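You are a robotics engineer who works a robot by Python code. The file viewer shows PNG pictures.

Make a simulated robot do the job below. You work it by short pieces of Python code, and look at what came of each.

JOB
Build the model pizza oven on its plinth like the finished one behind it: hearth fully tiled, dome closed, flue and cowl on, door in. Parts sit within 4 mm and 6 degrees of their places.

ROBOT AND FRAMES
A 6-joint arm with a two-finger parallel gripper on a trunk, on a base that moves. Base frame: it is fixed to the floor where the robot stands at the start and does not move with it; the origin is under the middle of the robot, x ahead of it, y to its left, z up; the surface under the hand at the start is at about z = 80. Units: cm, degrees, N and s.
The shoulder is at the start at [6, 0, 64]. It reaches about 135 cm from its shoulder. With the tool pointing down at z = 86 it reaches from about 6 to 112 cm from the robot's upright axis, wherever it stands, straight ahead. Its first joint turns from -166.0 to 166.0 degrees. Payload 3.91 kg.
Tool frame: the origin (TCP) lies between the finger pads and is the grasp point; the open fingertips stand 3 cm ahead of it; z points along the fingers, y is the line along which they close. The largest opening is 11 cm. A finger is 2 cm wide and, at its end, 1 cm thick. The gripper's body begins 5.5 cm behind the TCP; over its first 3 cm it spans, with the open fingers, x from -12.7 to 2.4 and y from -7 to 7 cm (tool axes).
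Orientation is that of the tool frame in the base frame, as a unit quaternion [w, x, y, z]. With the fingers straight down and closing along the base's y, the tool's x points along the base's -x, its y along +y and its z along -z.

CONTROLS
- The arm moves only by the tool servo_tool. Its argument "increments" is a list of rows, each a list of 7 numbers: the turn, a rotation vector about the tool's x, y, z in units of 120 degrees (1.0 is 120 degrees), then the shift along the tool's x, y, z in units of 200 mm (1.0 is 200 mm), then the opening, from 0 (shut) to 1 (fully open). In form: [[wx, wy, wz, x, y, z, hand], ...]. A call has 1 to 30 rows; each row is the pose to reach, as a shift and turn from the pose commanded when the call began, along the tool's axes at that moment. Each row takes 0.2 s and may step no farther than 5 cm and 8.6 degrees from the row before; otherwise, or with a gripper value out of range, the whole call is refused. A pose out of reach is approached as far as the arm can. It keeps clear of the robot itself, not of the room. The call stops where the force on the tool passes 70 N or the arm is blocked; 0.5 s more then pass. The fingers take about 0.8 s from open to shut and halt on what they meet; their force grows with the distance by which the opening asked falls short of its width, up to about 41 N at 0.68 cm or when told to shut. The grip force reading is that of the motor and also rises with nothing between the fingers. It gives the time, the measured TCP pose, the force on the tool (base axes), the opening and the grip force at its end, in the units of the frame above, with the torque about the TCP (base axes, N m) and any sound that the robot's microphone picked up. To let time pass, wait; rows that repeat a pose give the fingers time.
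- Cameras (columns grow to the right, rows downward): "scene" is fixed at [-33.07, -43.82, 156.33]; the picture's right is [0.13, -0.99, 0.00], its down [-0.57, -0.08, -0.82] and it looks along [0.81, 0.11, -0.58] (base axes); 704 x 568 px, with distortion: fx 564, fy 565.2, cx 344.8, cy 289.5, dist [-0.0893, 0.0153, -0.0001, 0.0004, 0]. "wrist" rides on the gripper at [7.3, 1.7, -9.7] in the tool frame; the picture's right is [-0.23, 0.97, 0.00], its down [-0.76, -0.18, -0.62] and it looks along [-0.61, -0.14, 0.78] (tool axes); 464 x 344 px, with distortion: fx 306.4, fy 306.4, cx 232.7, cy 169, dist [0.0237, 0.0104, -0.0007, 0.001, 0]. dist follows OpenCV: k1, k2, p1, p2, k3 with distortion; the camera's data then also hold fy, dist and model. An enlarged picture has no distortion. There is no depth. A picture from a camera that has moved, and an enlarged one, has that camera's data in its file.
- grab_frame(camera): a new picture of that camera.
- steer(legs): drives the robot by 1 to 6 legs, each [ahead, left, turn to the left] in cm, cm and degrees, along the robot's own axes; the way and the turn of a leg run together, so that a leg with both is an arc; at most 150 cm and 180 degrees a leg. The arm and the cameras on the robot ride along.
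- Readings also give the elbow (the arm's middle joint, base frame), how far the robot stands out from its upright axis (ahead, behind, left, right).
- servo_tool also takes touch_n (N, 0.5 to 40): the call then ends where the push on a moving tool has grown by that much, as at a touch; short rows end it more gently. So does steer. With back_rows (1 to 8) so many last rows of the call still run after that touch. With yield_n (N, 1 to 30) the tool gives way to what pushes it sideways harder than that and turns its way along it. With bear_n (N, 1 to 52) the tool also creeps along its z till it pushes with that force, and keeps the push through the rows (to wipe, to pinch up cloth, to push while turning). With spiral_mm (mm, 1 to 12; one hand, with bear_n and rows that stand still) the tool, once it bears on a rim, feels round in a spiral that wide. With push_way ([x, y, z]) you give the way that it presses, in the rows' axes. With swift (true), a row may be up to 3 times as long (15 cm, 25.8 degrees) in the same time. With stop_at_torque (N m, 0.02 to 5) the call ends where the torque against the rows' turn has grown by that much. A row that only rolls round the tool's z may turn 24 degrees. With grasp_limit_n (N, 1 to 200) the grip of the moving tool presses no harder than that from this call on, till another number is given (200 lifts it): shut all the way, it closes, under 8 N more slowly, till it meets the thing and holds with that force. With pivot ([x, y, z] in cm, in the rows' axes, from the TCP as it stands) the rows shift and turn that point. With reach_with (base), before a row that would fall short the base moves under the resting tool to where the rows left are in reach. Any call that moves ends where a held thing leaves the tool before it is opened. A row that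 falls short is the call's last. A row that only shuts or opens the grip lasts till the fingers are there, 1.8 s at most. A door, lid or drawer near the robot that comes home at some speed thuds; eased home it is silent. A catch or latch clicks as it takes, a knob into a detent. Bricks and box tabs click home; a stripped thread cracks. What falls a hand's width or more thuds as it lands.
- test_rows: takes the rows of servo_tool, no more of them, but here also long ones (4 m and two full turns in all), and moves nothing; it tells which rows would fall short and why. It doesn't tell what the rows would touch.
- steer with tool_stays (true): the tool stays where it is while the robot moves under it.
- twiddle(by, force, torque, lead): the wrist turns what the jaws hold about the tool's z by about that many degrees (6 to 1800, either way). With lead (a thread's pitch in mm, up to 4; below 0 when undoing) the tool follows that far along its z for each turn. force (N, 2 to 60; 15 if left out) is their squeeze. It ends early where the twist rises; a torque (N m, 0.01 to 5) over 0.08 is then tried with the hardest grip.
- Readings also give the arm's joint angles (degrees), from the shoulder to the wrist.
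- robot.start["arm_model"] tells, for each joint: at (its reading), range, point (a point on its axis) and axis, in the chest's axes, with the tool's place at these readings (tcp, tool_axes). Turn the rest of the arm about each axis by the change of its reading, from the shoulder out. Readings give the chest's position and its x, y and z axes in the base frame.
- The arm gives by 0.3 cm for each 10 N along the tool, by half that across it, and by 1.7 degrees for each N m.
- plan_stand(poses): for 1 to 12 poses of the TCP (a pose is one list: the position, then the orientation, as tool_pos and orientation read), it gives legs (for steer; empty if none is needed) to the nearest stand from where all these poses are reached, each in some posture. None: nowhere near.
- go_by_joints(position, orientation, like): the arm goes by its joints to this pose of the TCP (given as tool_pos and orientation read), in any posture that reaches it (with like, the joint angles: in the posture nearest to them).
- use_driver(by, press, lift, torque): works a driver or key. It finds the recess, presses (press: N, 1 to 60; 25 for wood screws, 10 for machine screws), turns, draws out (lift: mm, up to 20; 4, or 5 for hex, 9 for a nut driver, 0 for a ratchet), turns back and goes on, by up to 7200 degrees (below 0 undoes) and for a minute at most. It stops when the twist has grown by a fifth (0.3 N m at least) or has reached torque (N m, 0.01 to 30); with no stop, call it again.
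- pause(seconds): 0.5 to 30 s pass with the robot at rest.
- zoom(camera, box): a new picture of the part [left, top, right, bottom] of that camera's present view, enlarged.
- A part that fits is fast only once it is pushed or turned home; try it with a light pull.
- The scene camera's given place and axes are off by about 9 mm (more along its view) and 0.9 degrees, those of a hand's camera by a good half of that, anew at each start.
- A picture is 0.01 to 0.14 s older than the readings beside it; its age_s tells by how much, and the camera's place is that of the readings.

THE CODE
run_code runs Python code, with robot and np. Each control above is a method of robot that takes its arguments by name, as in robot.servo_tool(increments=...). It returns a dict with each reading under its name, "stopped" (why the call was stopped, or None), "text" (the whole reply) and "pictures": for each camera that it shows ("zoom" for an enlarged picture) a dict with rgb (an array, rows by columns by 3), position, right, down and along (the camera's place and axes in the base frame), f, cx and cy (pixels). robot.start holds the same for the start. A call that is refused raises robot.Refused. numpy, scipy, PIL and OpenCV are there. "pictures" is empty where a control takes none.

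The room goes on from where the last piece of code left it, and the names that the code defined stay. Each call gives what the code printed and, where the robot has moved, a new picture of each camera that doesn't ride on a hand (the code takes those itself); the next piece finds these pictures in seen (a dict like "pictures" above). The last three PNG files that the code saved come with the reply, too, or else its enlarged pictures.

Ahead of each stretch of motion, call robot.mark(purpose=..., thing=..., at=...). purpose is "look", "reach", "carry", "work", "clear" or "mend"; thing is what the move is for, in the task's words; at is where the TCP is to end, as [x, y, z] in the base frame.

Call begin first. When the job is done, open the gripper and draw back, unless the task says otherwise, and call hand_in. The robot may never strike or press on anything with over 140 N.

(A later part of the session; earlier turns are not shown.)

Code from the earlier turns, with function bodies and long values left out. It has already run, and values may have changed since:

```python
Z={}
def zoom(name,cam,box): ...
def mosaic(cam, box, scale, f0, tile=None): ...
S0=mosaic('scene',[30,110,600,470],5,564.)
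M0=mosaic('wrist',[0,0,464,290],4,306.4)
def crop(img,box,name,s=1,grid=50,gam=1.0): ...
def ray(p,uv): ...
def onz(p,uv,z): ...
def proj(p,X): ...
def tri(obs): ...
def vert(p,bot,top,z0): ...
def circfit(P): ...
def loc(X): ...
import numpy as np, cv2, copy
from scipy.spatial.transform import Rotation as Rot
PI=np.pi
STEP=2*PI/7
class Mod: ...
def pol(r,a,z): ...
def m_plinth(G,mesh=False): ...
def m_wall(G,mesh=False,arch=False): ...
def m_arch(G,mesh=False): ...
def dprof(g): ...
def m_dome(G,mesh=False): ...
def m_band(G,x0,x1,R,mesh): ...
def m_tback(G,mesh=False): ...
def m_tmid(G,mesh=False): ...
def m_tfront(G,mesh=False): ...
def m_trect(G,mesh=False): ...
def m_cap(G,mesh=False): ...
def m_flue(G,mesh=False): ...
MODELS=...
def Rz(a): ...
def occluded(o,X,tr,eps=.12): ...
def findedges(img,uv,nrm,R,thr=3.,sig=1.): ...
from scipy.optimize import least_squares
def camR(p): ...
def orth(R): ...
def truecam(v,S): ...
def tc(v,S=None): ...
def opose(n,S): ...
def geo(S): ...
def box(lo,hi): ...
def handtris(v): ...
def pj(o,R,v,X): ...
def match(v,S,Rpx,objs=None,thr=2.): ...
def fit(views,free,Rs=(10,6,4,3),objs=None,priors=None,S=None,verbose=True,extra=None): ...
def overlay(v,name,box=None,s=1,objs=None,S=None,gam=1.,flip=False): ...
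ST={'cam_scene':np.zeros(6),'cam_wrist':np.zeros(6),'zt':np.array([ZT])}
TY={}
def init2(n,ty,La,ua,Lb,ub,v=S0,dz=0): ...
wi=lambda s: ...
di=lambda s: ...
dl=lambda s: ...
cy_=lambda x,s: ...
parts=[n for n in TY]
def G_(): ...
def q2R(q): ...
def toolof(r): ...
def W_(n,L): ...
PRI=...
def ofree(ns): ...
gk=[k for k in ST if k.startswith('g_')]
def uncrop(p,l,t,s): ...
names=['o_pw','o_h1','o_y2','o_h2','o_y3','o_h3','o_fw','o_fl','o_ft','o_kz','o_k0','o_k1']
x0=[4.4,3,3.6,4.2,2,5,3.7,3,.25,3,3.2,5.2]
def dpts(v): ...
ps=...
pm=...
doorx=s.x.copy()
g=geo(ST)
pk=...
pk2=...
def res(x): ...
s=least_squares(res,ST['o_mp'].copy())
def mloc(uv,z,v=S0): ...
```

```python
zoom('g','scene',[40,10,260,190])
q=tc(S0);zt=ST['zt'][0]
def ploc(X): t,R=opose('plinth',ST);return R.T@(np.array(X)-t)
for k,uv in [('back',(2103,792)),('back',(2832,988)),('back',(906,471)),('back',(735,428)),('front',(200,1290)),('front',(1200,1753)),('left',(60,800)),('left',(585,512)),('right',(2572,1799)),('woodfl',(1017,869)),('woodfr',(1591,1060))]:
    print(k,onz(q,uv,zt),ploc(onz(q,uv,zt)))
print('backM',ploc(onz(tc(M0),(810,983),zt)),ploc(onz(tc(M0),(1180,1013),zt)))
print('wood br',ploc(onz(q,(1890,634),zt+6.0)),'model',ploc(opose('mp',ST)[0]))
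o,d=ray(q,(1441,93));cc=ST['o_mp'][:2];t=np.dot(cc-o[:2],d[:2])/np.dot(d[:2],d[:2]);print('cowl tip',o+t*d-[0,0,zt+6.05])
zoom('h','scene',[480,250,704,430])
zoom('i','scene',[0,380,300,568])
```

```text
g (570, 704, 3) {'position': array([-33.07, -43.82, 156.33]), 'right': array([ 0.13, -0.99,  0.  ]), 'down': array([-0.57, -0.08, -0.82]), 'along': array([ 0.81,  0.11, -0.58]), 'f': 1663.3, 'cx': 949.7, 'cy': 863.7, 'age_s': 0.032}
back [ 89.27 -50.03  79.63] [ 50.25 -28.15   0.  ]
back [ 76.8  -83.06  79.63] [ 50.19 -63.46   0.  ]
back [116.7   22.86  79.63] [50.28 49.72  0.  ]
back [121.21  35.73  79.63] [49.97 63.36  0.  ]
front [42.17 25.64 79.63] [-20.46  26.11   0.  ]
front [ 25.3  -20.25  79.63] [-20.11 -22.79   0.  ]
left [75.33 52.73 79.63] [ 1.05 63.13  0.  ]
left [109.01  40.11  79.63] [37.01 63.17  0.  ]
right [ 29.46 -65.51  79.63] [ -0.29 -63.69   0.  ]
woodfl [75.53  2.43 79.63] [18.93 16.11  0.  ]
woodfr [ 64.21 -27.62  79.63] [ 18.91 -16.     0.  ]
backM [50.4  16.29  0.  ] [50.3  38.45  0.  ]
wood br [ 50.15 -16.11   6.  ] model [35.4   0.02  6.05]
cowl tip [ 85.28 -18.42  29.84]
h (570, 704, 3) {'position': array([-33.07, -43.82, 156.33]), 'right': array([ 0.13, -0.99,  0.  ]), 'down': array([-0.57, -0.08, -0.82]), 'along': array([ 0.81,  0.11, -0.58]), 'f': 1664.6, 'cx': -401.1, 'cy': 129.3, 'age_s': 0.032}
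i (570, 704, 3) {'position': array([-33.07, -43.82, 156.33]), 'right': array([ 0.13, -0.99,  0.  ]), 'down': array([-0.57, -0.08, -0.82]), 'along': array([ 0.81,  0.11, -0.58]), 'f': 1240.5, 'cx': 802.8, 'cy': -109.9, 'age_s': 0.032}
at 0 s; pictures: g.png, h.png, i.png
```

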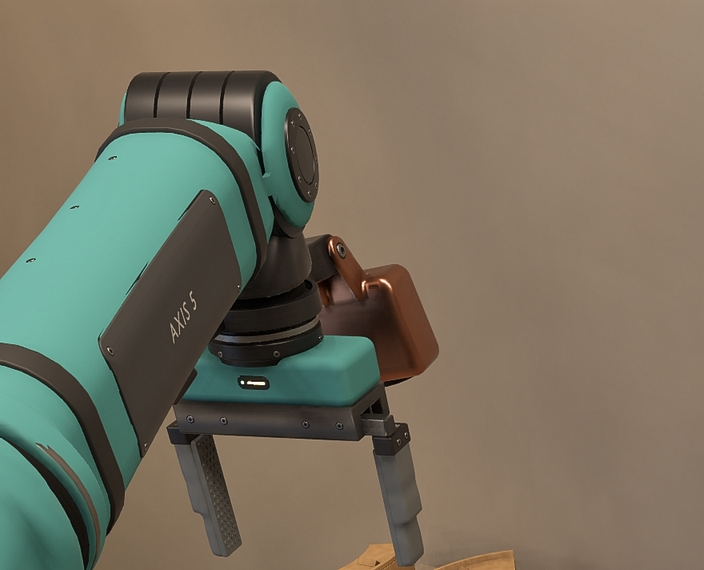

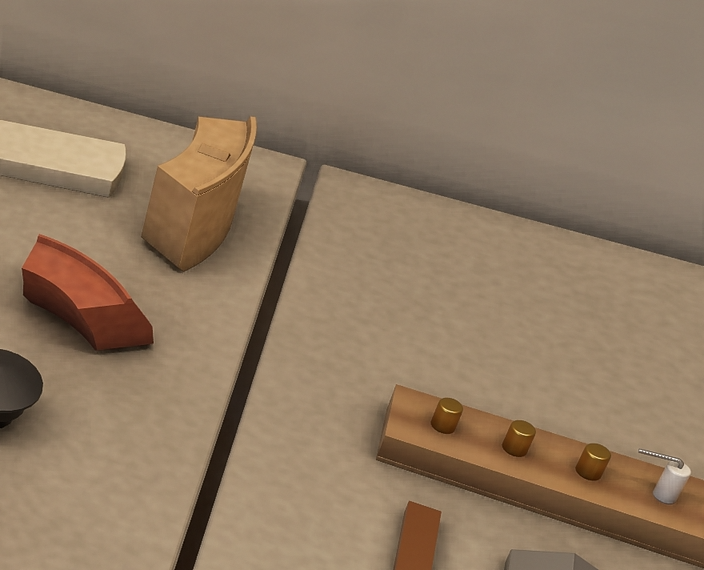

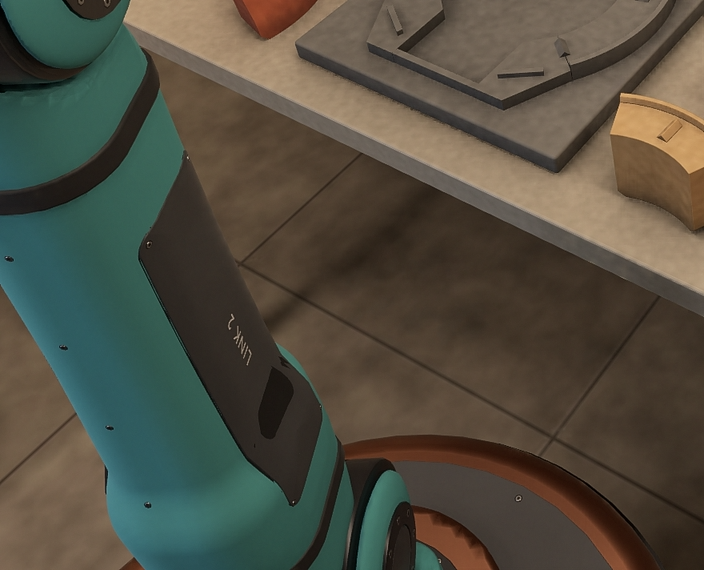

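```python
src3=r'''
def m_door(G,mesh=False):
    m=Mod(mesh);g=G;pw,h1,y2,h2,y3,h3,fw,fl,ft,kz,k0,k1,pt,kr=[g['o_'+k] for k in('pw','h1','y2','h2','y3','h3','fw','fl','ft','kz','k0','k1','pt','kr')]
    o=[(pw,0),(pw,h1),(y2,h2),(y3,h3),(-y3,h3),(-y2,h2),(-pw,h1),(-pw,0)]
    for x in(0,pt):
        for i in range(7): m.line((x,*o[i]),(x,*o[i+1]),5 if i in(0,3,6) else 3,.8)
        m.fan([(x,*p) for p in o])
    for i in range(7): m.quad((0,*o[i]),(0,*o[i+1]),(pt,*o[i+1]),(pt,*o[i]))
    f=[(0,fw),(-fl,fw),(-fl,-fw),(0,-fw)]
    for z,w in((ft,.7),(0,.7)):
        for i in range(3): m.line((*f[i],z),(*f[i+1],z),10 if i==1 else 5,w)
    m.prism(f,0,ft)
    if mesh:
        A=np.linspace(0,2*PI,13)
        for r,x0,x1 in((kr,-k0,-k1),(.45,0,-k0)):
            P=lambda x,a:(x,r*np.cos(a),kz+r*np.sin(a))
            for j in range(12): m.quad(P(x0,A[j]),P(x1,A[j]),P(x1,A[j+1]),P(x0,A[j+1]))
            m.fan([P(x1,a) for a in A[:-1]]);m.fan([P(x0,a) for a in A[:-1]])
    return m.done()
def m_cowl(G,mesh=False):
    m=Mod(mesh);g=G
    m.arc(g['k_R'],g['k_h1'],0,2*PI,30,.8,m=.02);m.arc(g['k_R'],g['k_h1']+g['k_e'],0,2*PI,30,.8,m=.02);m.arc(g['k_rs'],g['k_hs'],0,2*PI,24,.7,m=.02);m.arc(g['k_rp'],0,0,2*PI,20,.4,m=.02)
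    m.rev([(0,0),(g['k_rp'],0),(g['k_rp'],g['k_hs']),(g['k_rs'],g['k_hs']),(g['k_rs'],g['k_h1']),(g['k_R'],g['k_h1']),(g['k_R'],g['k_h1']+g['k_e']),(0,g['k_h'])],0,2*PI,24);return m.done()
MODELS.update(door=m_door,cowl=m_cowl)
'''
exec(src3)
for k,v in zip(names,doorx[3:]): ST['g_'+k]=np.array([v])
ST['g_o_pt']=np.array([.2]);ST['g_o_kr']=np.array([.9]);TY['door']='door';ST['o_door']=np.r_[doorx[:3],0]
crop(S0['rgb'],[2200,1280,2420,1470],'c1',4,25,gam=.45)
crop(S0['rgb'],[1330,70,1560,400],'c2',3,25,gam=.6)
cc=ST['o_mp'][:2];z0=ST['zt'][0]+ST['o_mp'][3]
def axisz(uv,r=0,v=S0,cc=cc,z0=z0):
    o,d=ray(tc(v),uv);t=np.dot(cc-o[:2],d[:2])/np.dot(d[:2],d[:2])-r/np.linalg.norm(d[:2]);return round((o+t*d)[2]-z0,2)
Z['c']['cam']='scene'
for k,uv,r in[('tip',(338,61),0),('hat lower front',(339,127),2.8),('hat back?',(339,127),2.9),('sleeve bottom',(341,162),2.0),('collar top front',(351,356),2.51),('collar base front',(352,398),2.51),('cap edge top',(353,527),8.77)]: print(k,axisz(uv,r,Z['c']))
o,R=truecam(Z['c'],ST)
for k,w,z in[('hat',152,28.3),('sleeve',109,27),('flue',97,24),('collar',131,19)]: print(k,w/2/3323.6*((np.r_[cc,z0+z]-o)@R[:,2]))
```

```text
tip 29.87
hat lower front 28.39
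hat back? 28.43
sleeve bottom 26.78
collar top front 19.37
collar base front 17.66
cap edge top 15.33
hat 2.8150564279172907
sleeve 2.0310960585499522
flue 1.83296300552091
collar 2.532782936621376
at 0 s; pictures: c1.png, c2.png
```

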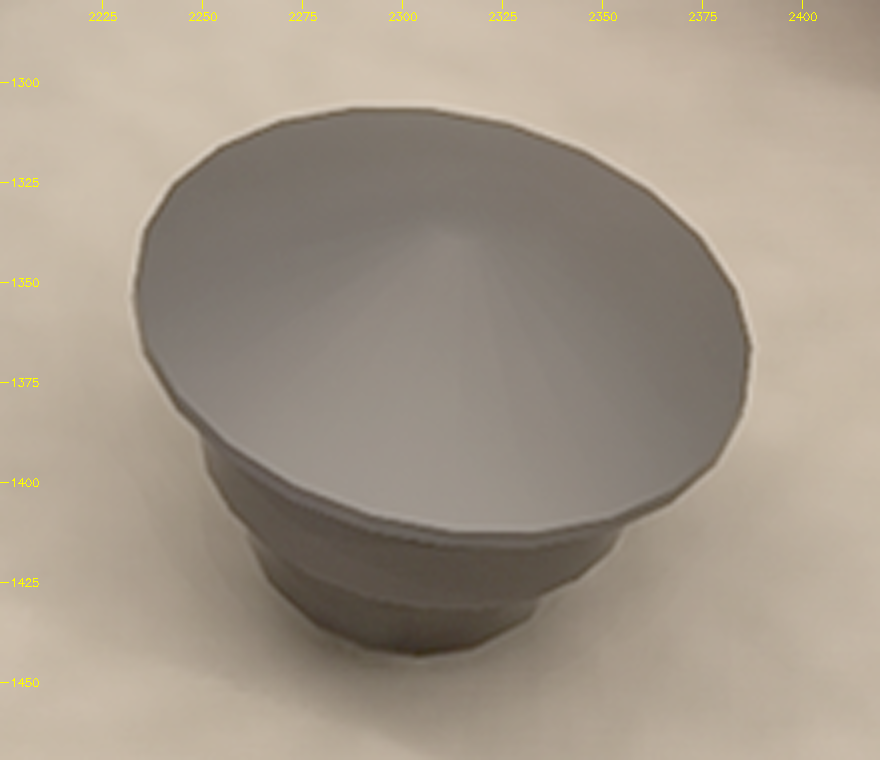

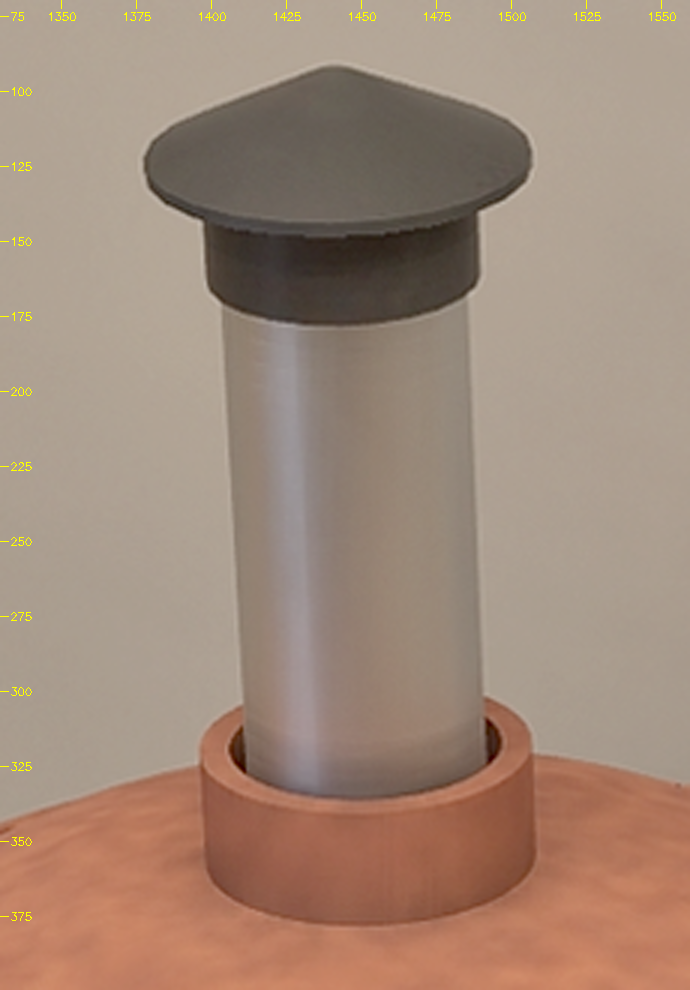

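```python
for k,v in dict(k_R=2.8,k_h1=3.1,k_e=.2,k_hs=1.5,k_rs=2.0,k_rp=1.35,k_h=4.6,f_ro=1.8,f_ri=1.55).items(): ST['g_'+k]=np.array([v])
X=onz(tc(S0),uncrop((442,320),2200,1280,4),ST['zt'][0]+3.3);TY['cowl']='cowl';ST['o_cowl']=np.array([X[0],X[1],0,0])
parts=[n for n in TY if n!='mp'];S0['objs']=list(parts);M0['objs']=list(parts)
def handtris(v):
    if 'tool' not in v: return np.zeros((0,3,3))
    t,R,w=v['tool'];h=w/2;mg=v.get('mg',.12)
    B=[box((-1.0-mg,h-mg,-.3),(1.0+mg,h+1.0+mg,3+mg)),box((-1.0-mg,h-mg,-6),(1.0+mg,h+1.55+mg,.6)),box((-1.0-mg,-h-1.0-mg,-.3),(1.0+mg,-h+mg,3+mg)),box((-1.0-mg,-h-1.55-mg,-6),(1.0+mg,-h+mg,.6)),box((-1.6,-8,-9),(1.6,8,-5.5))]
    return np.vstack(B)@R.T+t
fit([S0,M0],ofree(['cowl','flue','door'])+[('g_k_'+k,None) for k in('R','h1','hs','rp')]+[('g_f_'+k,None) for k in('h',)],Rs=(6,4,3),objs=['cowl','flue','door'])
print({k:v for k,v in G_().items() if k[0] in 'kf'},ST['o_cowl'],ST['o_flue'],ST['o_door'])
overlay(S0,'c1',[2200,1280,2420,1470],4,gam=.5);overlay(M0,'c2',[800,300,1832,1100],1.2)
src4=r'''
AM=robot.start['arm_model']
LAST=dict(robot.start)
def chest(r=None):
    r=r or LAST;return np.array(r['chest position'],float),orth(np.array(r['chest axes'],float).T)
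JI=[0,1,3,4,5,6];AX=np.array(AM['axis'],float);PT=np.array(AM['point'],float);Q0=np.array(AM['at'],float);RNG=np.array(AM['range'],float)
T0=np.array(AM['tcp'],float);RT0=orth(np.array(AM['tool_axes'],float).T)
def rv2R(v): return cv2.Rodrigues(np.asarray(v,float))[0]
def R2rv(R): return Rot.from_matrix(R).as_rotvec()
def fk(q,ch=None):
    t,R=ch or chest();t=t.copy();pts={};axs={}
    for i in range(7):
        pts[i]=R@PT[i]+t
        if i==2: continue
        a=AX[i]/np.linalg.norm(AX[i]);axs[i]=R@a;Ri=rv2R(a*np.radians(q[i]-Q0[i]));t=t+R@(PT[i]-Ri@PT[i]);R=R@Ri
    return R@T0+t,R@RT0,pts,axs
def ik(p,R,q0,ch=None,n=40):
    q=np.array(q0,float);ch=ch or chest()
    for _ in range(n):
        t,Rt,pts,axs=fk(q,ch);e=np.r_[p-t,30*R2rv(R@Rt.T)]
        if np.abs(e).max()<.01: break
        J=np.array([np.r_[np.cross(axs[i],t-pts[i]),30*axs[i]] for i in JI]).T
        d=np.degrees(np.linalg.solve(J.T@J+1.*np.eye(6),J.T@e));d*=min(1,15/np.abs(d).max());q[JI]+=d
        q[3]=max(q[3],9.)
    return q,np.abs(e).max()
RD=np.diag([-1.,1,-1])
def Rt_(psi,tilt=0,pitch=0):
    # yaw; tilt about the tool's x; pitch about the tool's y
    return Rz(np.radians(psi))@RD@rv2R([np.radians(tilt),0,0])@rv2R([0,np.radians(pitch),0])
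def cloud(n,S=None,step=.6):
    S=S or ST;ty=TY[n];key=(ty,step)
    if key not in _CL:
        tr=MODELS[ty](geo(S),True).tr;P=[]
        for a,b,c in tr:
            k=int(max(np.linalg.norm(b-a),np.linalg.norm(c-a),np.linalg.norm(c-b))/step)+1;u,v=np.meshgrid(np.arange(k+1),np.arange(k+1));m=u+v<=k
            P.append(a+np.outer(u[m]/k,b-a)+np.outer(v[m]/k,c-a))
        P=np.vstack(P);_,i=np.unique(np.round(P/(step*.5)),axis=0,return_index=True);_CL[key]=P[i]
    t,R=opose(n,S);return _CL[key]@R.T+t
_CL={}
def modelcloud():
    t,R=opose('mp',ST);P=[];a=np.linspace(0,2*PI,100)
    prof=[(13.4,2),(13.4,3.8),(12.6,3.8),(12.6,10.7),(11.9,10.7),(11.3,12.4),(9.3,15.1),(2.5,17.6),(2.5,19.4),(1.8,19.4),(2,28.3),(2.8,28.4),(0,29.9)]
    for p,q in zip(prof,prof[1:]):
        for s in np.linspace(0,1,int(np.hypot(p[0]-q[0],p[1]-q[1])/.7)+2): r=p[0]+(q[0]-p[0])*s;P.append(np.c_[r*np.cos(a),r*np.sin(a),0*a+p[1]+(q[1]-p[1])*s])
    for x0,x1,w,zs in((-16.5,15,16.1,(-4,-2,0)),(-16.25,14.6,14.6,(1,2)),(-14,-8,7.6,(3.2,)),(-14.7,-12,1,(6.9,))):
        X,Y=np.meshgrid(np.linspace(x0,x1,40),np.linspace(-w,w,40))
        for z in zs: P.append(np.c_[X.ravel(),Y.ravel(),0*X.ravel()+z])
    return np.vstack(P)@R.T+t
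def handboxes(w):
    h=w/2
    return {'f+':((-1,h,.3),(1,h+1.0,3)),'f-':((-1,-h-1.0,.3),(1,-h,3)),'F+':((-1.1,h,-5.5),(1.1,h+1.6,.6)),'F-':((-1.1,-h-1.6,-5.5),(1.1,-h,.6)),
      'body':((-2.6,-7,-12),(2.6,7,-5.5)),'over':((-13.2,-4.5,-17),(-2.4,4.5,-5.5)),'cam':((2.4,-2.5,-15),(10,6,-7.5))}
def sdbox(P,lo,hi):
    d=np.maximum(np.array(lo)-P,P-np.array(hi));return np.linalg.norm(np.maximum(d,0),axis=1)+np.minimum(d.max(1),0)
def sdcap(P,a,b,r):
    d=b-a;t=np.clip((P-a)@d/(d@d),0,1);return np.linalg.norm(P-a-t[:,None]*d,axis=1)-r
WALLX=51.5
def world(skip=()):
    Wd={n:cloud(n) for n in parts if n not in skip};Wd['model']=modelcloud();t,R=opose('plinth',ST)
    Wd['edge']=np.array([(-20.4,y,z) for y in np.arange(-110,64,1.) for z in(0,-3)])@R.T+t
    Y,Zz=np.meshgrid(np.arange(-100,90,1.5),np.arange(0,80,1.5));Wd['roomwall']=np.c_[0*Y.ravel()+WALLX,Y.ravel(),Zz.ravel()]@R.T+t
    return Wd
def clearance(p,R,w,Wd,q=None,ch=None,held=None,lim=6.):
    out={};B=handboxes(w);caps={}
    if q is not None:
        _,_,pts,axs=fk(q,ch);up=pts[1]+(pts[2]-pts[1])/np.linalg.norm(pts[2]-pts[1])*57
        caps={'upper':(pts[1],up,6.8),'elbow':(pts[3]-axs[3]*3,pts[3]+axs[3]*3,7.5),'fore':(pts[4]-axs[4]*14,pts[5],5.8),'w6':(pts[5]-axs[5]*2,pts[5]+axs[5]*2,5.5)}
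    caps['wrist']=(p-R[:,2]*15,p-R[:,2]*20.5,4.6)
    for n,P in Wd.items():
        near=P[np.abs(P-p).max(1)<30]
        if len(near):
            L=(near-p)@R
            for k,(lo,hi) in B.items(): out[(k,n)]=sdbox(L,lo,hi).min()
        Ps=P[::3] if len(P)>600 else P
        for k,(a,b,r) in caps.items(): out[(k,n)]=sdcap(Ps,a,b,r).min()
        if held is not None and len(near):
            from scipy.spatial import cKDTree
            out[('held',n)]=cKDTree(held).query(L,distance_upper_bound=lim)[0].min()
    for k,(lo,hi) in B.items():
        C=np.array([[x,y,z] for x in(lo[0],hi[0]) for y in(lo[1],hi[1]) for z in(lo[2],hi[2])]);out[(k,'table')]=(C@R.T+p)[:,2].min()-ST['zt'][0]
    return {k:round(float(v),2) for k,v in sorted(out.items(),key=lambda a:a[1]) if v<lim}
def seedq(p,psi,ch=None):
    c=(ch or chest());l=c[1].T@(p-c[0]);az=np.degrees(np.arctan2(l[1],l[0]));hd=np.degrees(np.arctan2(c[1][1,0],c[1][0,0]));return np.array([-az,10,0,80,0,90,az+hd-psi])
'''
exec(src4)
print(fk(Q0)[:2])
```

```text
n 311 med|r| 0.2 inl 0.91
{'f_ro': 1.8, 'f_ri': 1.55, 'f_h': 9.061, 'k_R': 2.803, 'k_h1': 3.129, 'k_e': 0.2, 'k_hs': 1.521, 'k_rs': 2.0, 'k_rp': 1.368, 'k_h': 4.6} [ 45.72 -57.5    0.     0.  ] [96.35 -0.11  0.    0.  ] [91.74 17.37 75.22  0.  ]
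(array([ 56.26,   9.52, 115.  ]), array([[-1., -0.,  0.],
       [-0.,  1., -0.],
       [-0., -0., -1.]]))
at 0 s; pictures: c1.png, c2.png
```

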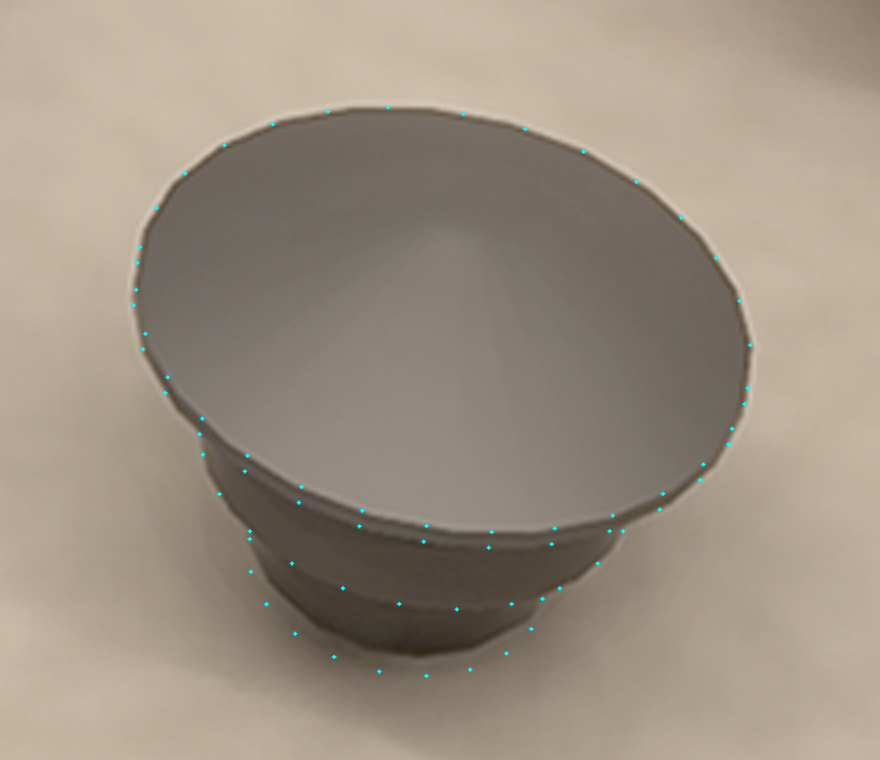

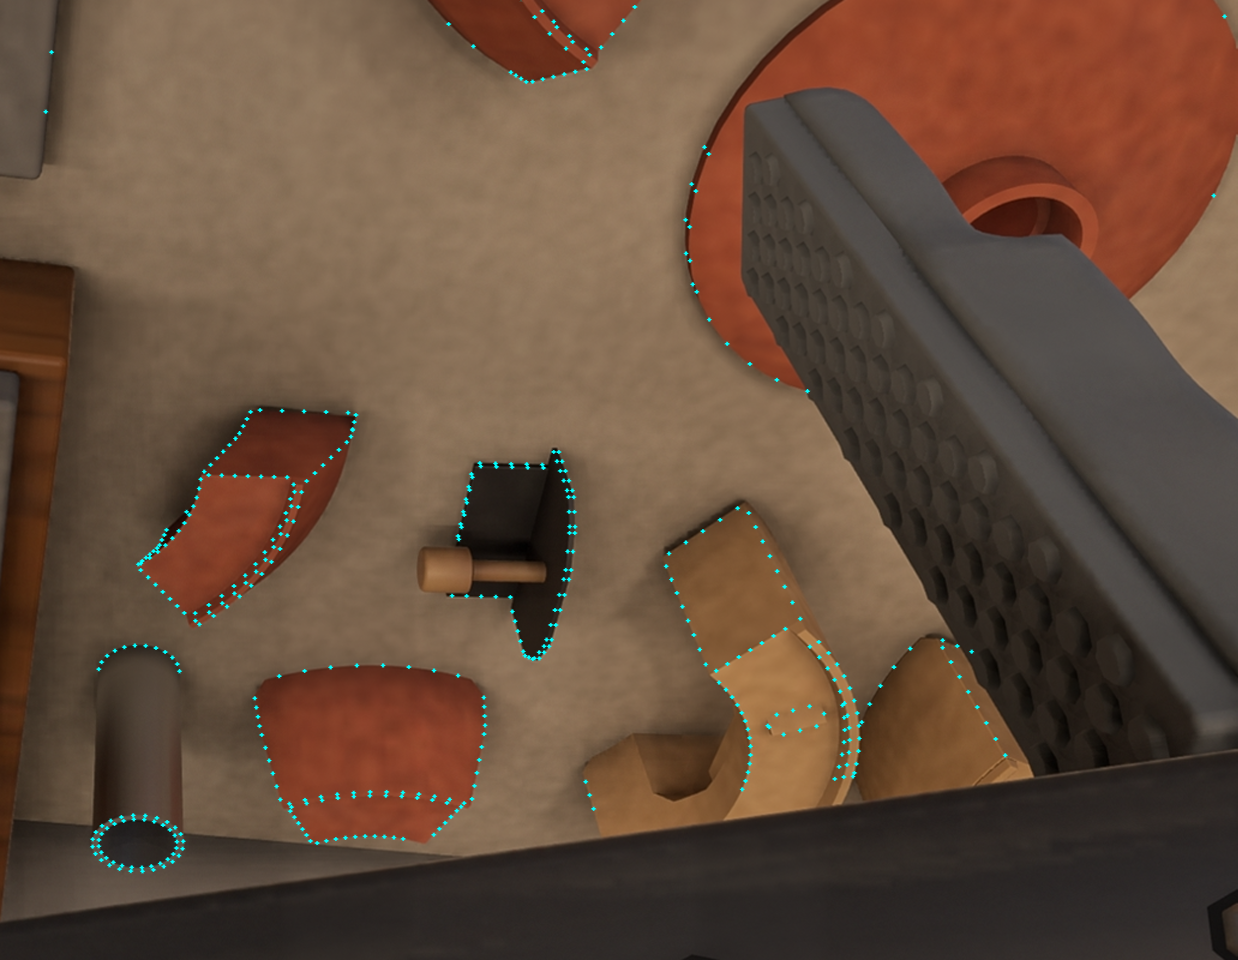

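```python
src5=r'''
def upd(r):
    LAST.update({k:v for k,v in r.items() if k!='pictures'});return r
def cur():
    p=np.array(LAST['tool_pos'],float);R=q2R(LAST['orientation']);a=Rot.from_matrix(RD@R).as_euler('ZXY',degrees=True);psi=-a[0]
    j=LAST['joint angles'];ref=LAST['robot x, y, heading'][2]-j[0]-j[6];psi+=360*np.round((ref-psi)/360)
    return np.r_[p,psi,a[1],a[2]]
GRIP=[11.]
def P6(p,psi,tilt=0,pitch=0): return np.r_[np.array(p,float),psi,tilt,pitch]
def R6(x): return Rt_(*x[3:6])
def shift(x,d): y=np.array(x,float);y[:3]+=d;return y
def back(x,d): return shift(x,-R6(x)[:,2]*d)
def up(x,d): return shift(x,[0,0,d])
def plan(wps,x0=None,w0=None,sm=.4):
    # wps: (pose, opening or None, speed cm/s)
    x=np.r_[cur() if x0 is None else x0,GRIP[0] if w0 is None else w0];T=[0];X=[x]
    for p,w,v in wps:
        y=np.r_[p,x[6] if w is None else w];d=y-x;dt=max(np.linalg.norm(d[:3])/v,np.linalg.norm(d[3:6])/41.,abs(d[6])/12,.02);T.append(T[-1]+dt);X.append(y);x=y
    X=np.array(X);n=int(np.ceil((T[-1]+sm)/.2-1e-6));T=np.array(T)*((n*.2-sm)/T[-1])
    off=np.linspace(-sm,0,21);k=np.ones(21);k[[0,-1]]=.5;k/=k.sum()
    ts=np.arange(1,n+1)*.2
    return np.array([[np.interp(t+off,T,X[:,j])@k for j in range(7)] for t in ts])
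def rowsof(path):
    p0=np.array(LAST['tool_pos'],float);R0=q2R(LAST['orientation'])
    return [[*(np.degrees(R2rv(R0.T@R6(x)))/120),*(R0.T@(x[:3]-p0)/20),float(np.clip(x[6]/11,0,1))] for x in path]
def check(path,skip=(),held=None,w=None,show=5,q0=None,ch=None,lim=4.,Wd=None):
    Wd=Wd or world(skip);q=np.array(LAST['joint angles'] if q0 is None else q0,float);worst={};emax=0;Q=[]
    for i,x in enumerate(path):
        R=R6(x);q,e=ik(x[:3],R,q,ch);emax=max(emax,e);Q.append(q.copy())
        for k,v in clearance(x[:3],R,w or (x[6] if len(x)>6 else 6),Wd,q,ch,held,lim).items():
            if k not in worst or v<worst[k][0]: worst[k]=(v,i)
    Q=np.array(Q);mg=np.minimum(Q-RNG[:,0],RNG[:,1]-Q)[:,JI].min(0)
    print('rows',len(path),'ikerr',round(emax,2),'jmargin',mg.round(0),'|',', '.join(f'{k[0]}/{k[1]} {v[0]}@{v[1]}' for k,v in sorted(worst.items(),key=lambda a:a[1])[:show]))
    return Q[-1]
def run(path,**kw):
    path=np.array(path);n=len(path);k=int(np.ceil(n/30))
    for part in np.array_split(path,k):
        r=upd(robot.servo_tool(increments=[[float(a) for a in row] for row in rowsof(part)],**kw));GRIP[0]=float(part[-1][6])
        if r['stopped']: print('STOPPED',r['stopped']);break
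    x=cur();snd=[l for l in r['text'].split('\n') if any(s in l.lower() for s in('sound','heard','short','thud','click'))]
    print('t',r['clock'],'at',x,'err',(x-path[-1][:6]).round(2),'F',r['force'],'Tq',r['torque'],'w',r['width'],'g',r['gripper_force'],*snd)
    return r
VIEWS={}
def wview(name,objs=None,scale=3,box=(0,0,464,290)):
    v=mosaic('wrist',box,scale,306.4);v['name']=name;v['tool']=toolof(LAST);v['objs']=list(objs or parts);VIEWS[name]=v;return v
def mark(purpose,thing,x): robot.mark(purpose=purpose,thing=thing,at=[round(float(a),1) for a in x[:3]])
'''
exec(src5)
g=geo(ST);zt=ST['zt'][0]
pg=W_('tmid',((g['t_m0']+g['t_m1'])/2,0,3.5));xg=P6(pg,ST['o_tmid'][2]-270);print(xg,cur())
xh=up(xg,9)
path=plan([(P6([64,-32,105],-58),8.5,23),(xh,7.4,20)]);check(path)
r=robot.test_rows(increments=rowsof(path));print(r['text'])
```

```text
[  74.33  -60.41   83.13 -102.51    0.      0.  ] [ 56.53   9.58 114.95   0.     0.     0.  ]
rows 20 ikerr 0.01 jmargin [122.  77.  56. 164.  17. 111.] | 
every row is in reach
at 0 s; pictures: scene
```

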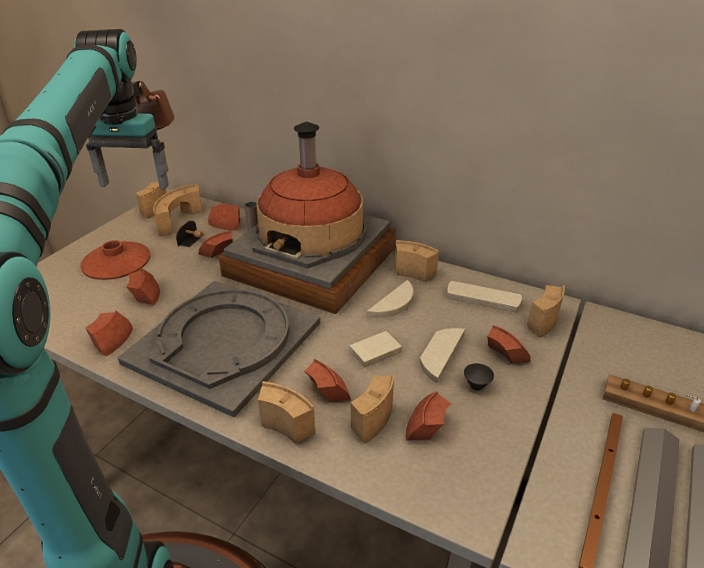

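```python
mark('reach','middle hearth tile',xh)
r=run(path);print(r['text']);print(r['orientation'])
v=wview('V1');overlay(v,'c1',[0,0,1400,900])
```

```text
t 5.4 at [  74.24  -60.41   92.12 -102.5     0.14   -0.18] err [-0.09  0.   -0.01  0.01  0.14 -0.18] F [-0.4, 0.3, 0.4] Tq [0.02, -0.01, 0.02] w 7.52 g 0.1
clock: 5.4
tool_pos: [74.24, -60.41, 92.12]
orientation: [0.0, 0.78, 0.626, -0.002]
force: [-0.4, 0.3, 0.4]
torque: [0.02, -0.01, 0.02]
width: 7.52
gripper_force: 0.1
joint angles: [41.6, 32.3, 0.0, 60.8, -0.1, 86.6, 60.8]
elbow: [32.65, -23.62, 111.62]
joints allow a turn about the tool's z of: [110.0, -230.0]
robot x, y, heading: [0.2, -0.01, 0.2]
stands out: [80.2, 30.5, 30.5, 73.5]
chest position: [6.19, -0.21, 63.99]
chest axes: [[1.0, 0.0, -0.0044], [0.0, 1.0, 0.0031], [0.0044, -0.0031, 1.0]]
[0.0, 0.78, 0.626, -0.002]
at 5 s; pictures: scene, c1.png
```

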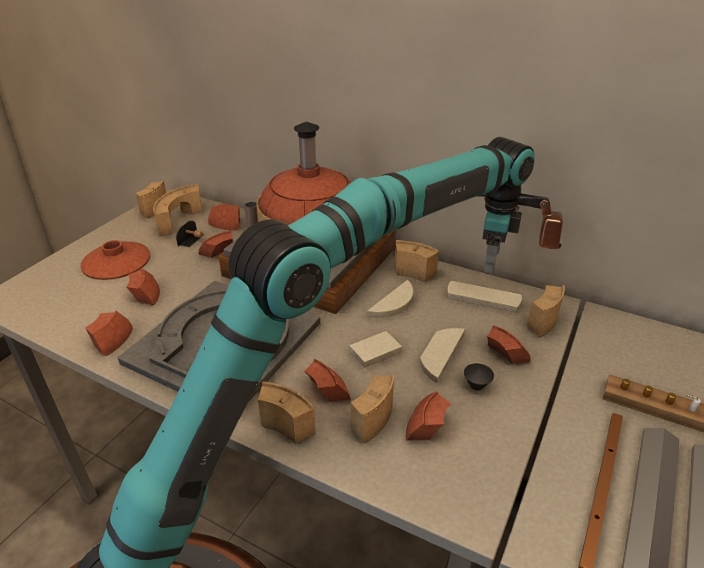

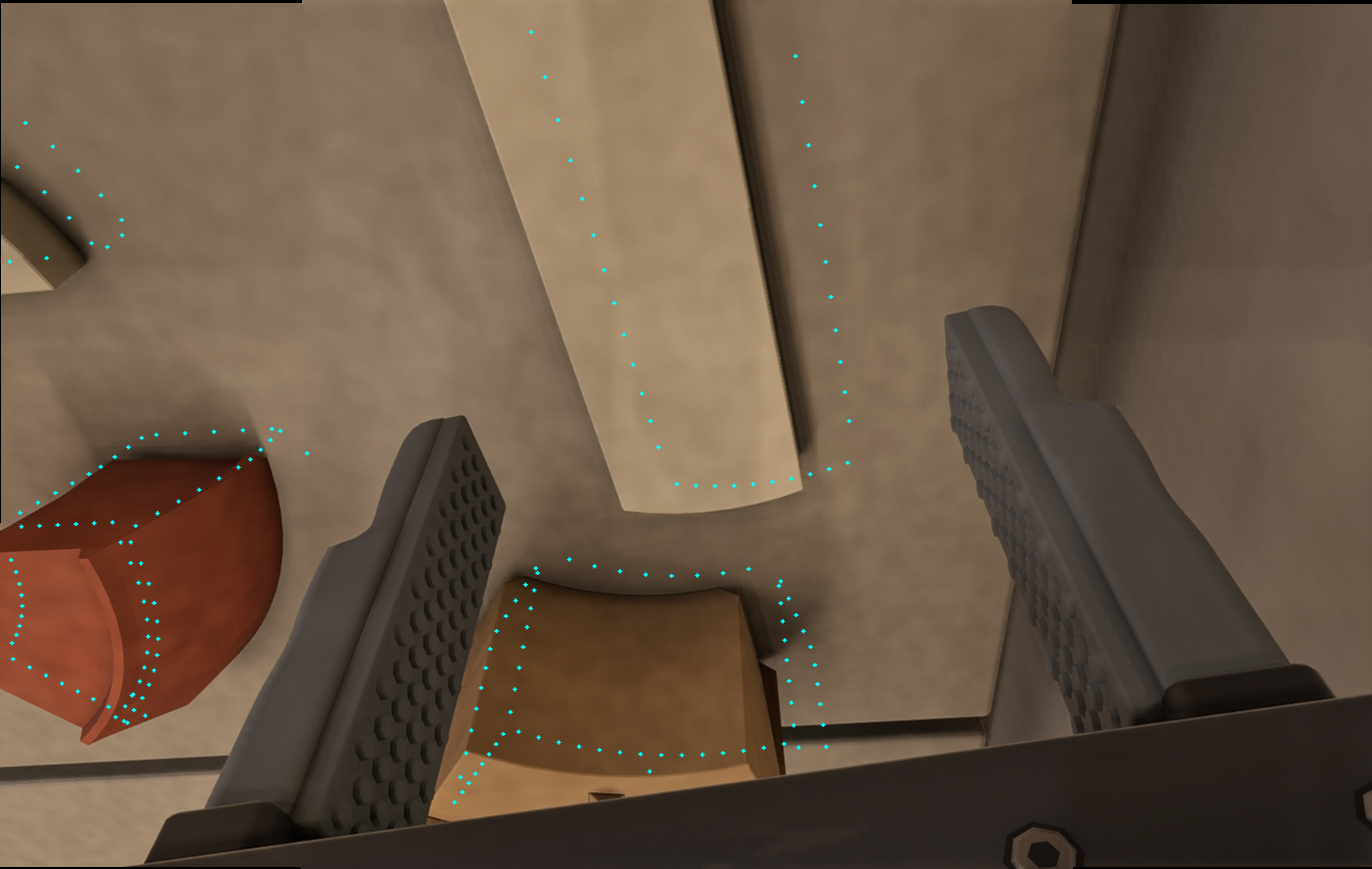

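```python
def pnp(v,pts):
    k='v_'+v['name'];ST[k]=np.zeros(6);X=np.array([p for p,_ in pts]);U=np.array([u for _,u in pts])
    def res(x): ST[k][:]=x;return np.r_[(proj(tc(v),X)-U).ravel(),x*2]
    s=least_squares(res,np.zeros(6));print('pnp',s.x,np.abs(s.fun[:-6]).max())
g=geo(ST);cy_=lambda x,s,z=None:(x,s*np.sqrt(g['t_R']**2-x**2),g['t_h'] if z is None else z);A=STEP/2
V1=VIEWS['V1']
pnp(V1,[(W_('tmid',cy_(g['t_m0'],1)),(803,489)),(W_('tmid',cy_(g['t_m1'],1)),(624,510)),(W_('d3',pol(g['d_to'],-A,g['d_hl'])),(86,744)),(W_('d3',pol(g['d_to'],A,g['d_hl'])),(95,548)),(W_('tfront',cy_(g['t_f1'],1)),(53,290)),(W_('w4',pol(g['w_ri'],-A,g['w_h'])),(467,752))])
fit([V1],[('v_V1',None)],Rs=(8,5,3));print(ST['v_V1'])
VP=(np.zeros(6),np.array([.08,.08,.08,.05,.05,.05]))
ST['v_M0']=np.zeros(6)
def bundle(views,objs,geom=True,Rs=(5,3,3),extra=[]):
    pr=dict(PRI);fr=ofree(objs)+[('cam_scene',None),('cam_wrist',None),('zt',None)]+extra
    if geom: fr+=[(k,None) for k in ST if k.startswith('g_') and k[2] in ('pwdtc' if geom is True else geom)]
    for v in views:
        if v['cam']=='wrist':
            k='v_'+v['name'];ST.setdefault(k,np.zeros(6));fr.append((k,None));pr[k]=VP
    fit(views,fr,Rs=Rs,priors=pr);sd=dict(zip(fit.idx,fit.sd))
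    for k in('cam_scene','cam_wrist','zt'): print(k,ST[k],'sd',np.array([sd[(k,i)] for i in range(len(ST[k]))]))
    for v in views:
        if v['cam']=='wrist': print(v['name'],ST['v_'+v['name']])
bundle([S0,M0,V1],parts,Rs=(5,4,3,3))
print(G_());print(ST['o_tmid'],ST['o_plinth'])
overlay(V1,'c1',[0,0,1400,900])
```

```text
pnp [-0.86  0.03  0.59  1.43  0.72 -0.15] 10.86200518648343
n 166 med|r| 1.06 inl 0.64
[ 0.37  0.31 -0.39  1.7  -0.01 -0.06]
n 3245 med|r| 0.13 inl 0.93
cam_scene [-0.27 -0.4   0.15 -0.95 -0.3  -0.84] sd [0.04 0.16 0.11 0.25 0.23 0.24]
cam_wrist [ 0.22 -0.07  0.06  0.02 -0.52 -0.51] sd [0.1  0.14 0.16 0.12 0.2  0.25]
zt [80.01] sd [0.28]
M0 [-0.01  0.01 -0.04 -0.01 -0.01  0.01]
V1 [ 0.   -0.01  0.03  0.02 -0.   -0.01]
{'p_hs': 2.007, 'p_hr': 3.208, 'p_hm': 3.815, 'p_Ri': 8.656, 'p_Rr': 12.888, 'p_Ro': 13.397, 'p_r1': 9.47, 'p_r2': 11.482, 'p_rw': 0.505, 'p_rh': 0.514, 'p_cw': 4.58, 'p_xcb': -7.443, 'p_xc': -13.274, 'p_xo': -13.905, 'p_cy': 7.556, 'p_xf': -16.199, 'p_xb': 14.53, 'p_w': 14.557, 'w_ri': 8.685, 'w_ro': 12.563, 'w_rl': 12.206, 'w_h': 7.021, 'w_hl': 7.531, 'w_gap': 0.004, 'w_ch': 0.614, 'w_r1': 9.446, 'w_r2': 11.45, 'w_rw': 0.516, 'w_rh': 0.543, 'd_bi': 7.954, 'd_bo': 11.83, 'd_mo': 11.29, 'd_zm': 2.178, 'd_to': 9.305, 'd_hl': 4.922, 'd_li': 9.053, 'd_h': 4.52, 'd_ti': 5.733, 'd_mi': 7.169, 'd_gap': 0.001, 'd_ch': 0.595, 't_h': 1.558, 't_R': 8.415, 't_b0': 3.291, 't_m0': -2.002, 't_m1': 3.143, 't_f0': -7.175, 't_f1': -2.072, 't_ra': 2.863, 't_rb': 4.467, 'c_R': 8.748, 'c_e': 0.49, 'c_ro': 2.512, 'c_ri': 2.047, 'c_h0': 2.809, 'c_h': 4.621, 'f_ro': 1.8, 'f_ri': 1.55, 'f_h': 9.061, 'o_pw': 4.333, 'o_h1': 2.765, 'o_y2': 3.488, 'o_h2': 3.791, 'o_y3': 1.921, 'o_h3': 4.509, 'o_fw': 3.508, 'o_fl': 2.93, 'o_ft': 0.203, 'o_kz': 2.403, 'o_k0': 2.941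, 'o_k1': 4.8, 'o_pt': 0.2, 'o_kr': 0.9, 'k_R': 2.803, 'k_h1': 3.129, 'k_e': 0.2, 'k_hs': 1.521, 'k_rs': 2.0, 'k_rp': 1.368, 'k_h': 4.6}
[ 73.8 -60.1 167.3   0. ] [ 51.37  -5.66 -20.72   0.  ]
at 5 s; pictures: c1.png
```

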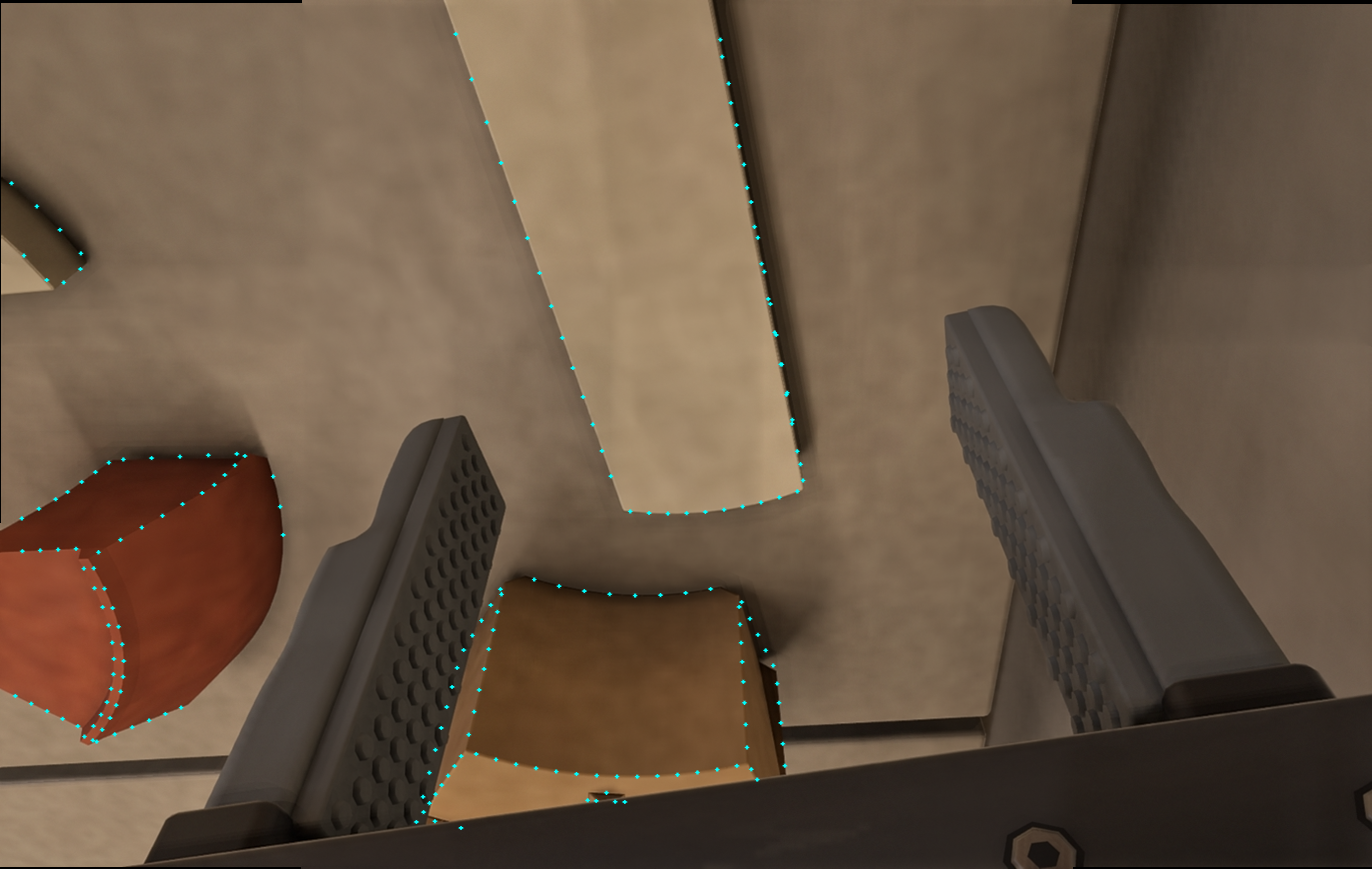

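```python
for v in(M0,V1):
    t,R,w=v['tool'];print(np.round(R.T@(v['position']-t),3),np.round(R.T@camR(v),4).T.tolist())
    X=np.array([[x,s*w/2,3] for s in(-1,1) for x in(1,-1)])@R.T+t;print(proj(tc(v),X).round(0).tolist())
crop(V1['rgb'],[380,390,540,560],'c1',5,20,gam=.6);crop(V1['rgb'],[910,280,1070,470],'c2',5,20,gam=.6)
zoom('g','scene',[460,180,580,277])
```

```text
[ 7.16  1.69 -9.75] [[-0.2263, 0.974, 0.0018], [-0.7612, -0.1757, -0.6243], [-0.6078, -0.1427, 0.7811]]
[[473.0, 560.0], [540.0, 682.0], [1379.0, 373.0], [1380.0, 523.0]]
[ 7.17  1.71 -9.81] [[-0.2253, 0.9743, 0.0005], [-0.7631, -0.1763, -0.6217], [-0.6056, -0.1405, 0.7832]]
[[447.0, 402.0], [491.0, 496.0], [910.0, 306.0], [920.0, 415.0]]
g (570, 704, 3) {'position': array([-33.07, -43.82, 156.33]), 'right': array([ 0.13, -0.99,  0.  ]), 'down': array([-0.57, -0.08, -0.82]), 'along': array([ 0.81,  0.11, -0.58]), 'f': 3202.2, 'cx': -656.3, 'cy': 636.2, 'age_s': 0.028}
at 5 s; pictures: c1.png, c2.png, g.png
```

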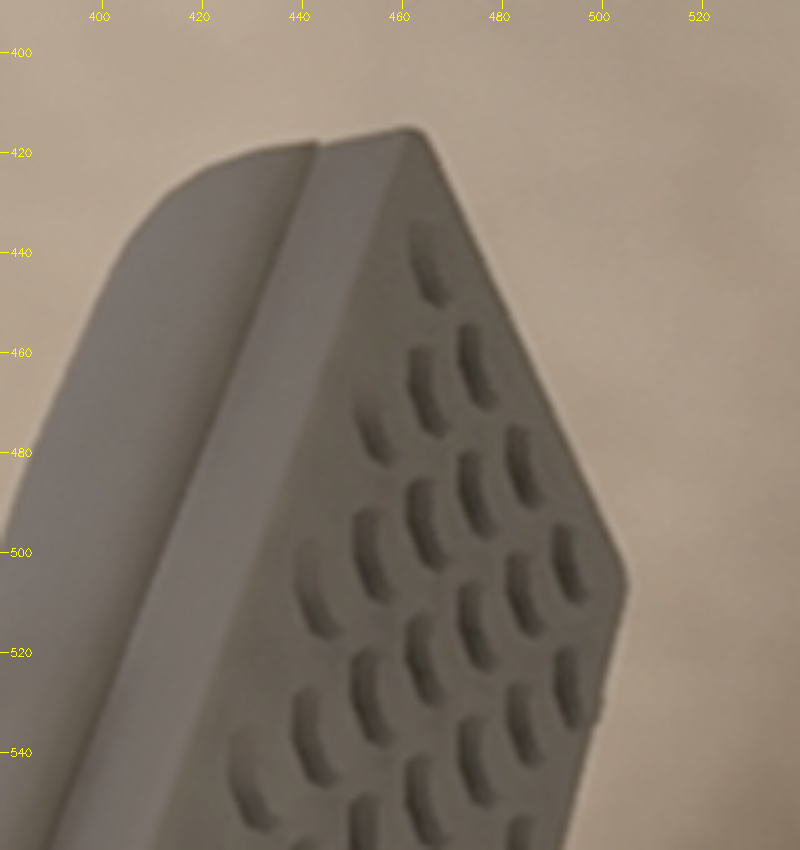

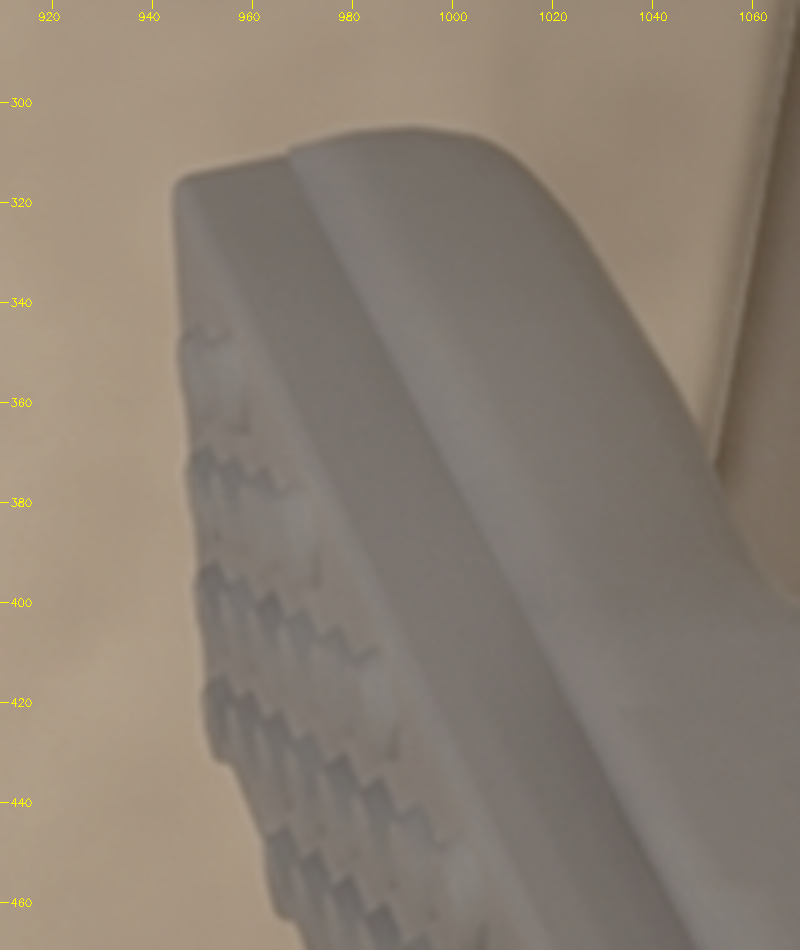

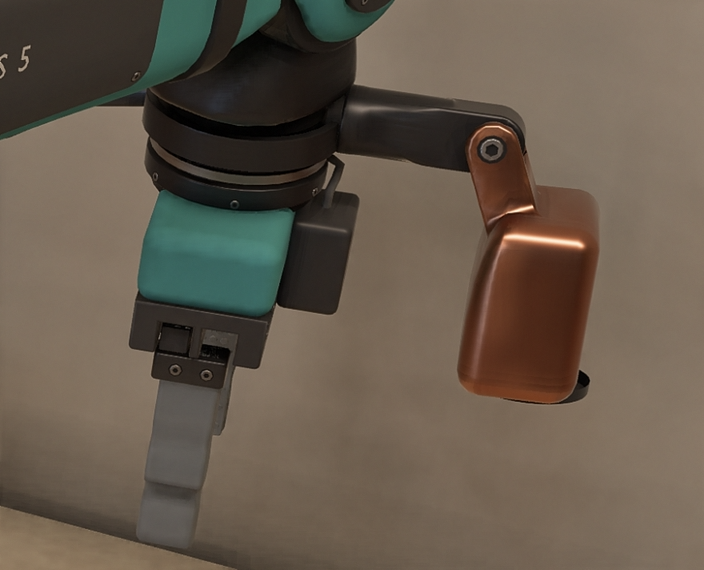

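```python
FP=[(M0,-1,1,(483,580)),(M0,-1,-1,(550,700)),(M0,1,1,(1420,387)),(M0,1,-1,(1419,541)),(V1,-1,1,(463,414)),(V1,-1,-1,(506,506)),(V1,1,1,(944,315))]
def fingercal():
    Rn=orth(np.mean([v['tool'][1].T@camR(v) for v in VIEWS.values()],0));tn=np.mean([v['tool'][1].T@(v['position']-v['tool'][0]) for v in VIEWS.values()],0)
    Rc=Rn@Rot.from_rotvec(np.radians(ST['cam_wrist'][:3])).as_matrix()
    def res(x):
        o=tn+Rn@x[:3];return np.concatenate([pj(o,Rc,v,np.array([[sx*x[3],s*(v['tool'][2]/2+x[4]),3.]]))[0][0]-uv for v,s,sx,uv in FP]+[[x[4]*30]])
    s=least_squares(res,[0,0,0,1,0]);print('finger',s.x.round(3),s.fun.round(1),'cam in tool',tn+Rn@s.x[:3]);return s.x[:3]
VIEWS['M0']=M0
for it in range(2):
    d=fingercal();PRI['cam_wrist']=(np.r_[0,0,0,d],np.array([.3,.3,.3,.04,.04,.06]))
    bundle([S0,M0,V1],parts,Rs=(4,3))
print(ST['o_tmid'],ST['o_plinth'],{k:v for k,v in G_().items() if k[0] in 'tp'})
```

```text
finger [-0.3  -0.78 -0.06  0.98  0.01] [ 0.4 -1.  -0.   1.1  1.1  0.5 -1.1 -2.4 -0.1 -0.3  0.   2.3 -0.4  0.6  0.1] cam in tool [ 7.86  1.55 -9.34]
n 3246 med|r| 0.13 inl 0.93
cam_scene [-0.27 -0.37  0.2  -0.97  0.11 -0.17] sd [0.04 0.09 0.06 0.18 0.1  0.14]
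cam_wrist [ 0.24 -0.05  0.11 -0.28 -0.79 -0.08] sd [0.1  0.1  0.1  0.04 0.04 0.06]
zt [79.63] sd [0.09]
M0 [ 0.01  0.05 -0.05 -0.03  0.01 -0.01]
V1 [-0.03  0.01  0.05  0.03 -0.02  0.01]
finger [-0.31 -0.77 -0.06  0.98  0.01] [ 0.4 -0.6  0.1  1.5  1.   0.1 -1.2 -2.9 -0.1 -0.1  0.1  2.5 -0.5  0.4  0.2] cam in tool [ 7.86  1.54 -9.35]
n 3250 med|r| 0.14 inl 0.93
cam_scene [-0.28 -0.37  0.2  -0.98  0.09 -0.13] sd [0.04 0.09 0.06 0.18 0.1  0.14]
cam_wrist [ 0.24 -0.05  0.11 -0.29 -0.78 -0.08] sd [0.1  0.1  0.1  0.04 0.04 0.06]
zt [79.65] sd [0.09]
M0 [ 0.01  0.05 -0.05 -0.02  0.01 -0.02]
V1 [-0.03  0.01  0.04  0.03 -0.02  0.02]
[ 73.54 -60.01 167.26   0.  ] [ 51.29  -5.84 -20.78   0.  ] {'p_hs': 2.026, 'p_hr': 3.222, 'p_hm': 3.824, 'p_Ri': 8.612, 'p_Rr': 12.822, 'p_Ro': 13.329, 'p_r1': 9.421, 'p_r2': 11.423, 'p_rw': 0.503, 'p_rh': 0.511, 'p_cw': 4.557, 'p_xcb': -7.402, 'p_xc': -13.203, 'p_xo': -13.831, 'p_cy': 7.518, 'p_xf': -16.11, 'p_xb': 14.451, 'p_w': 14.484, 't_h': 1.577, 't_R': 8.368, 't_b0': 3.271, 't_m0': -1.985, 't_m1': 3.128, 't_f0': -7.134, 't_f1': -2.058, 't_ra': 2.849, 't_rb': 4.441}
at 5 s; pictures: none, as the robot has not moved
```

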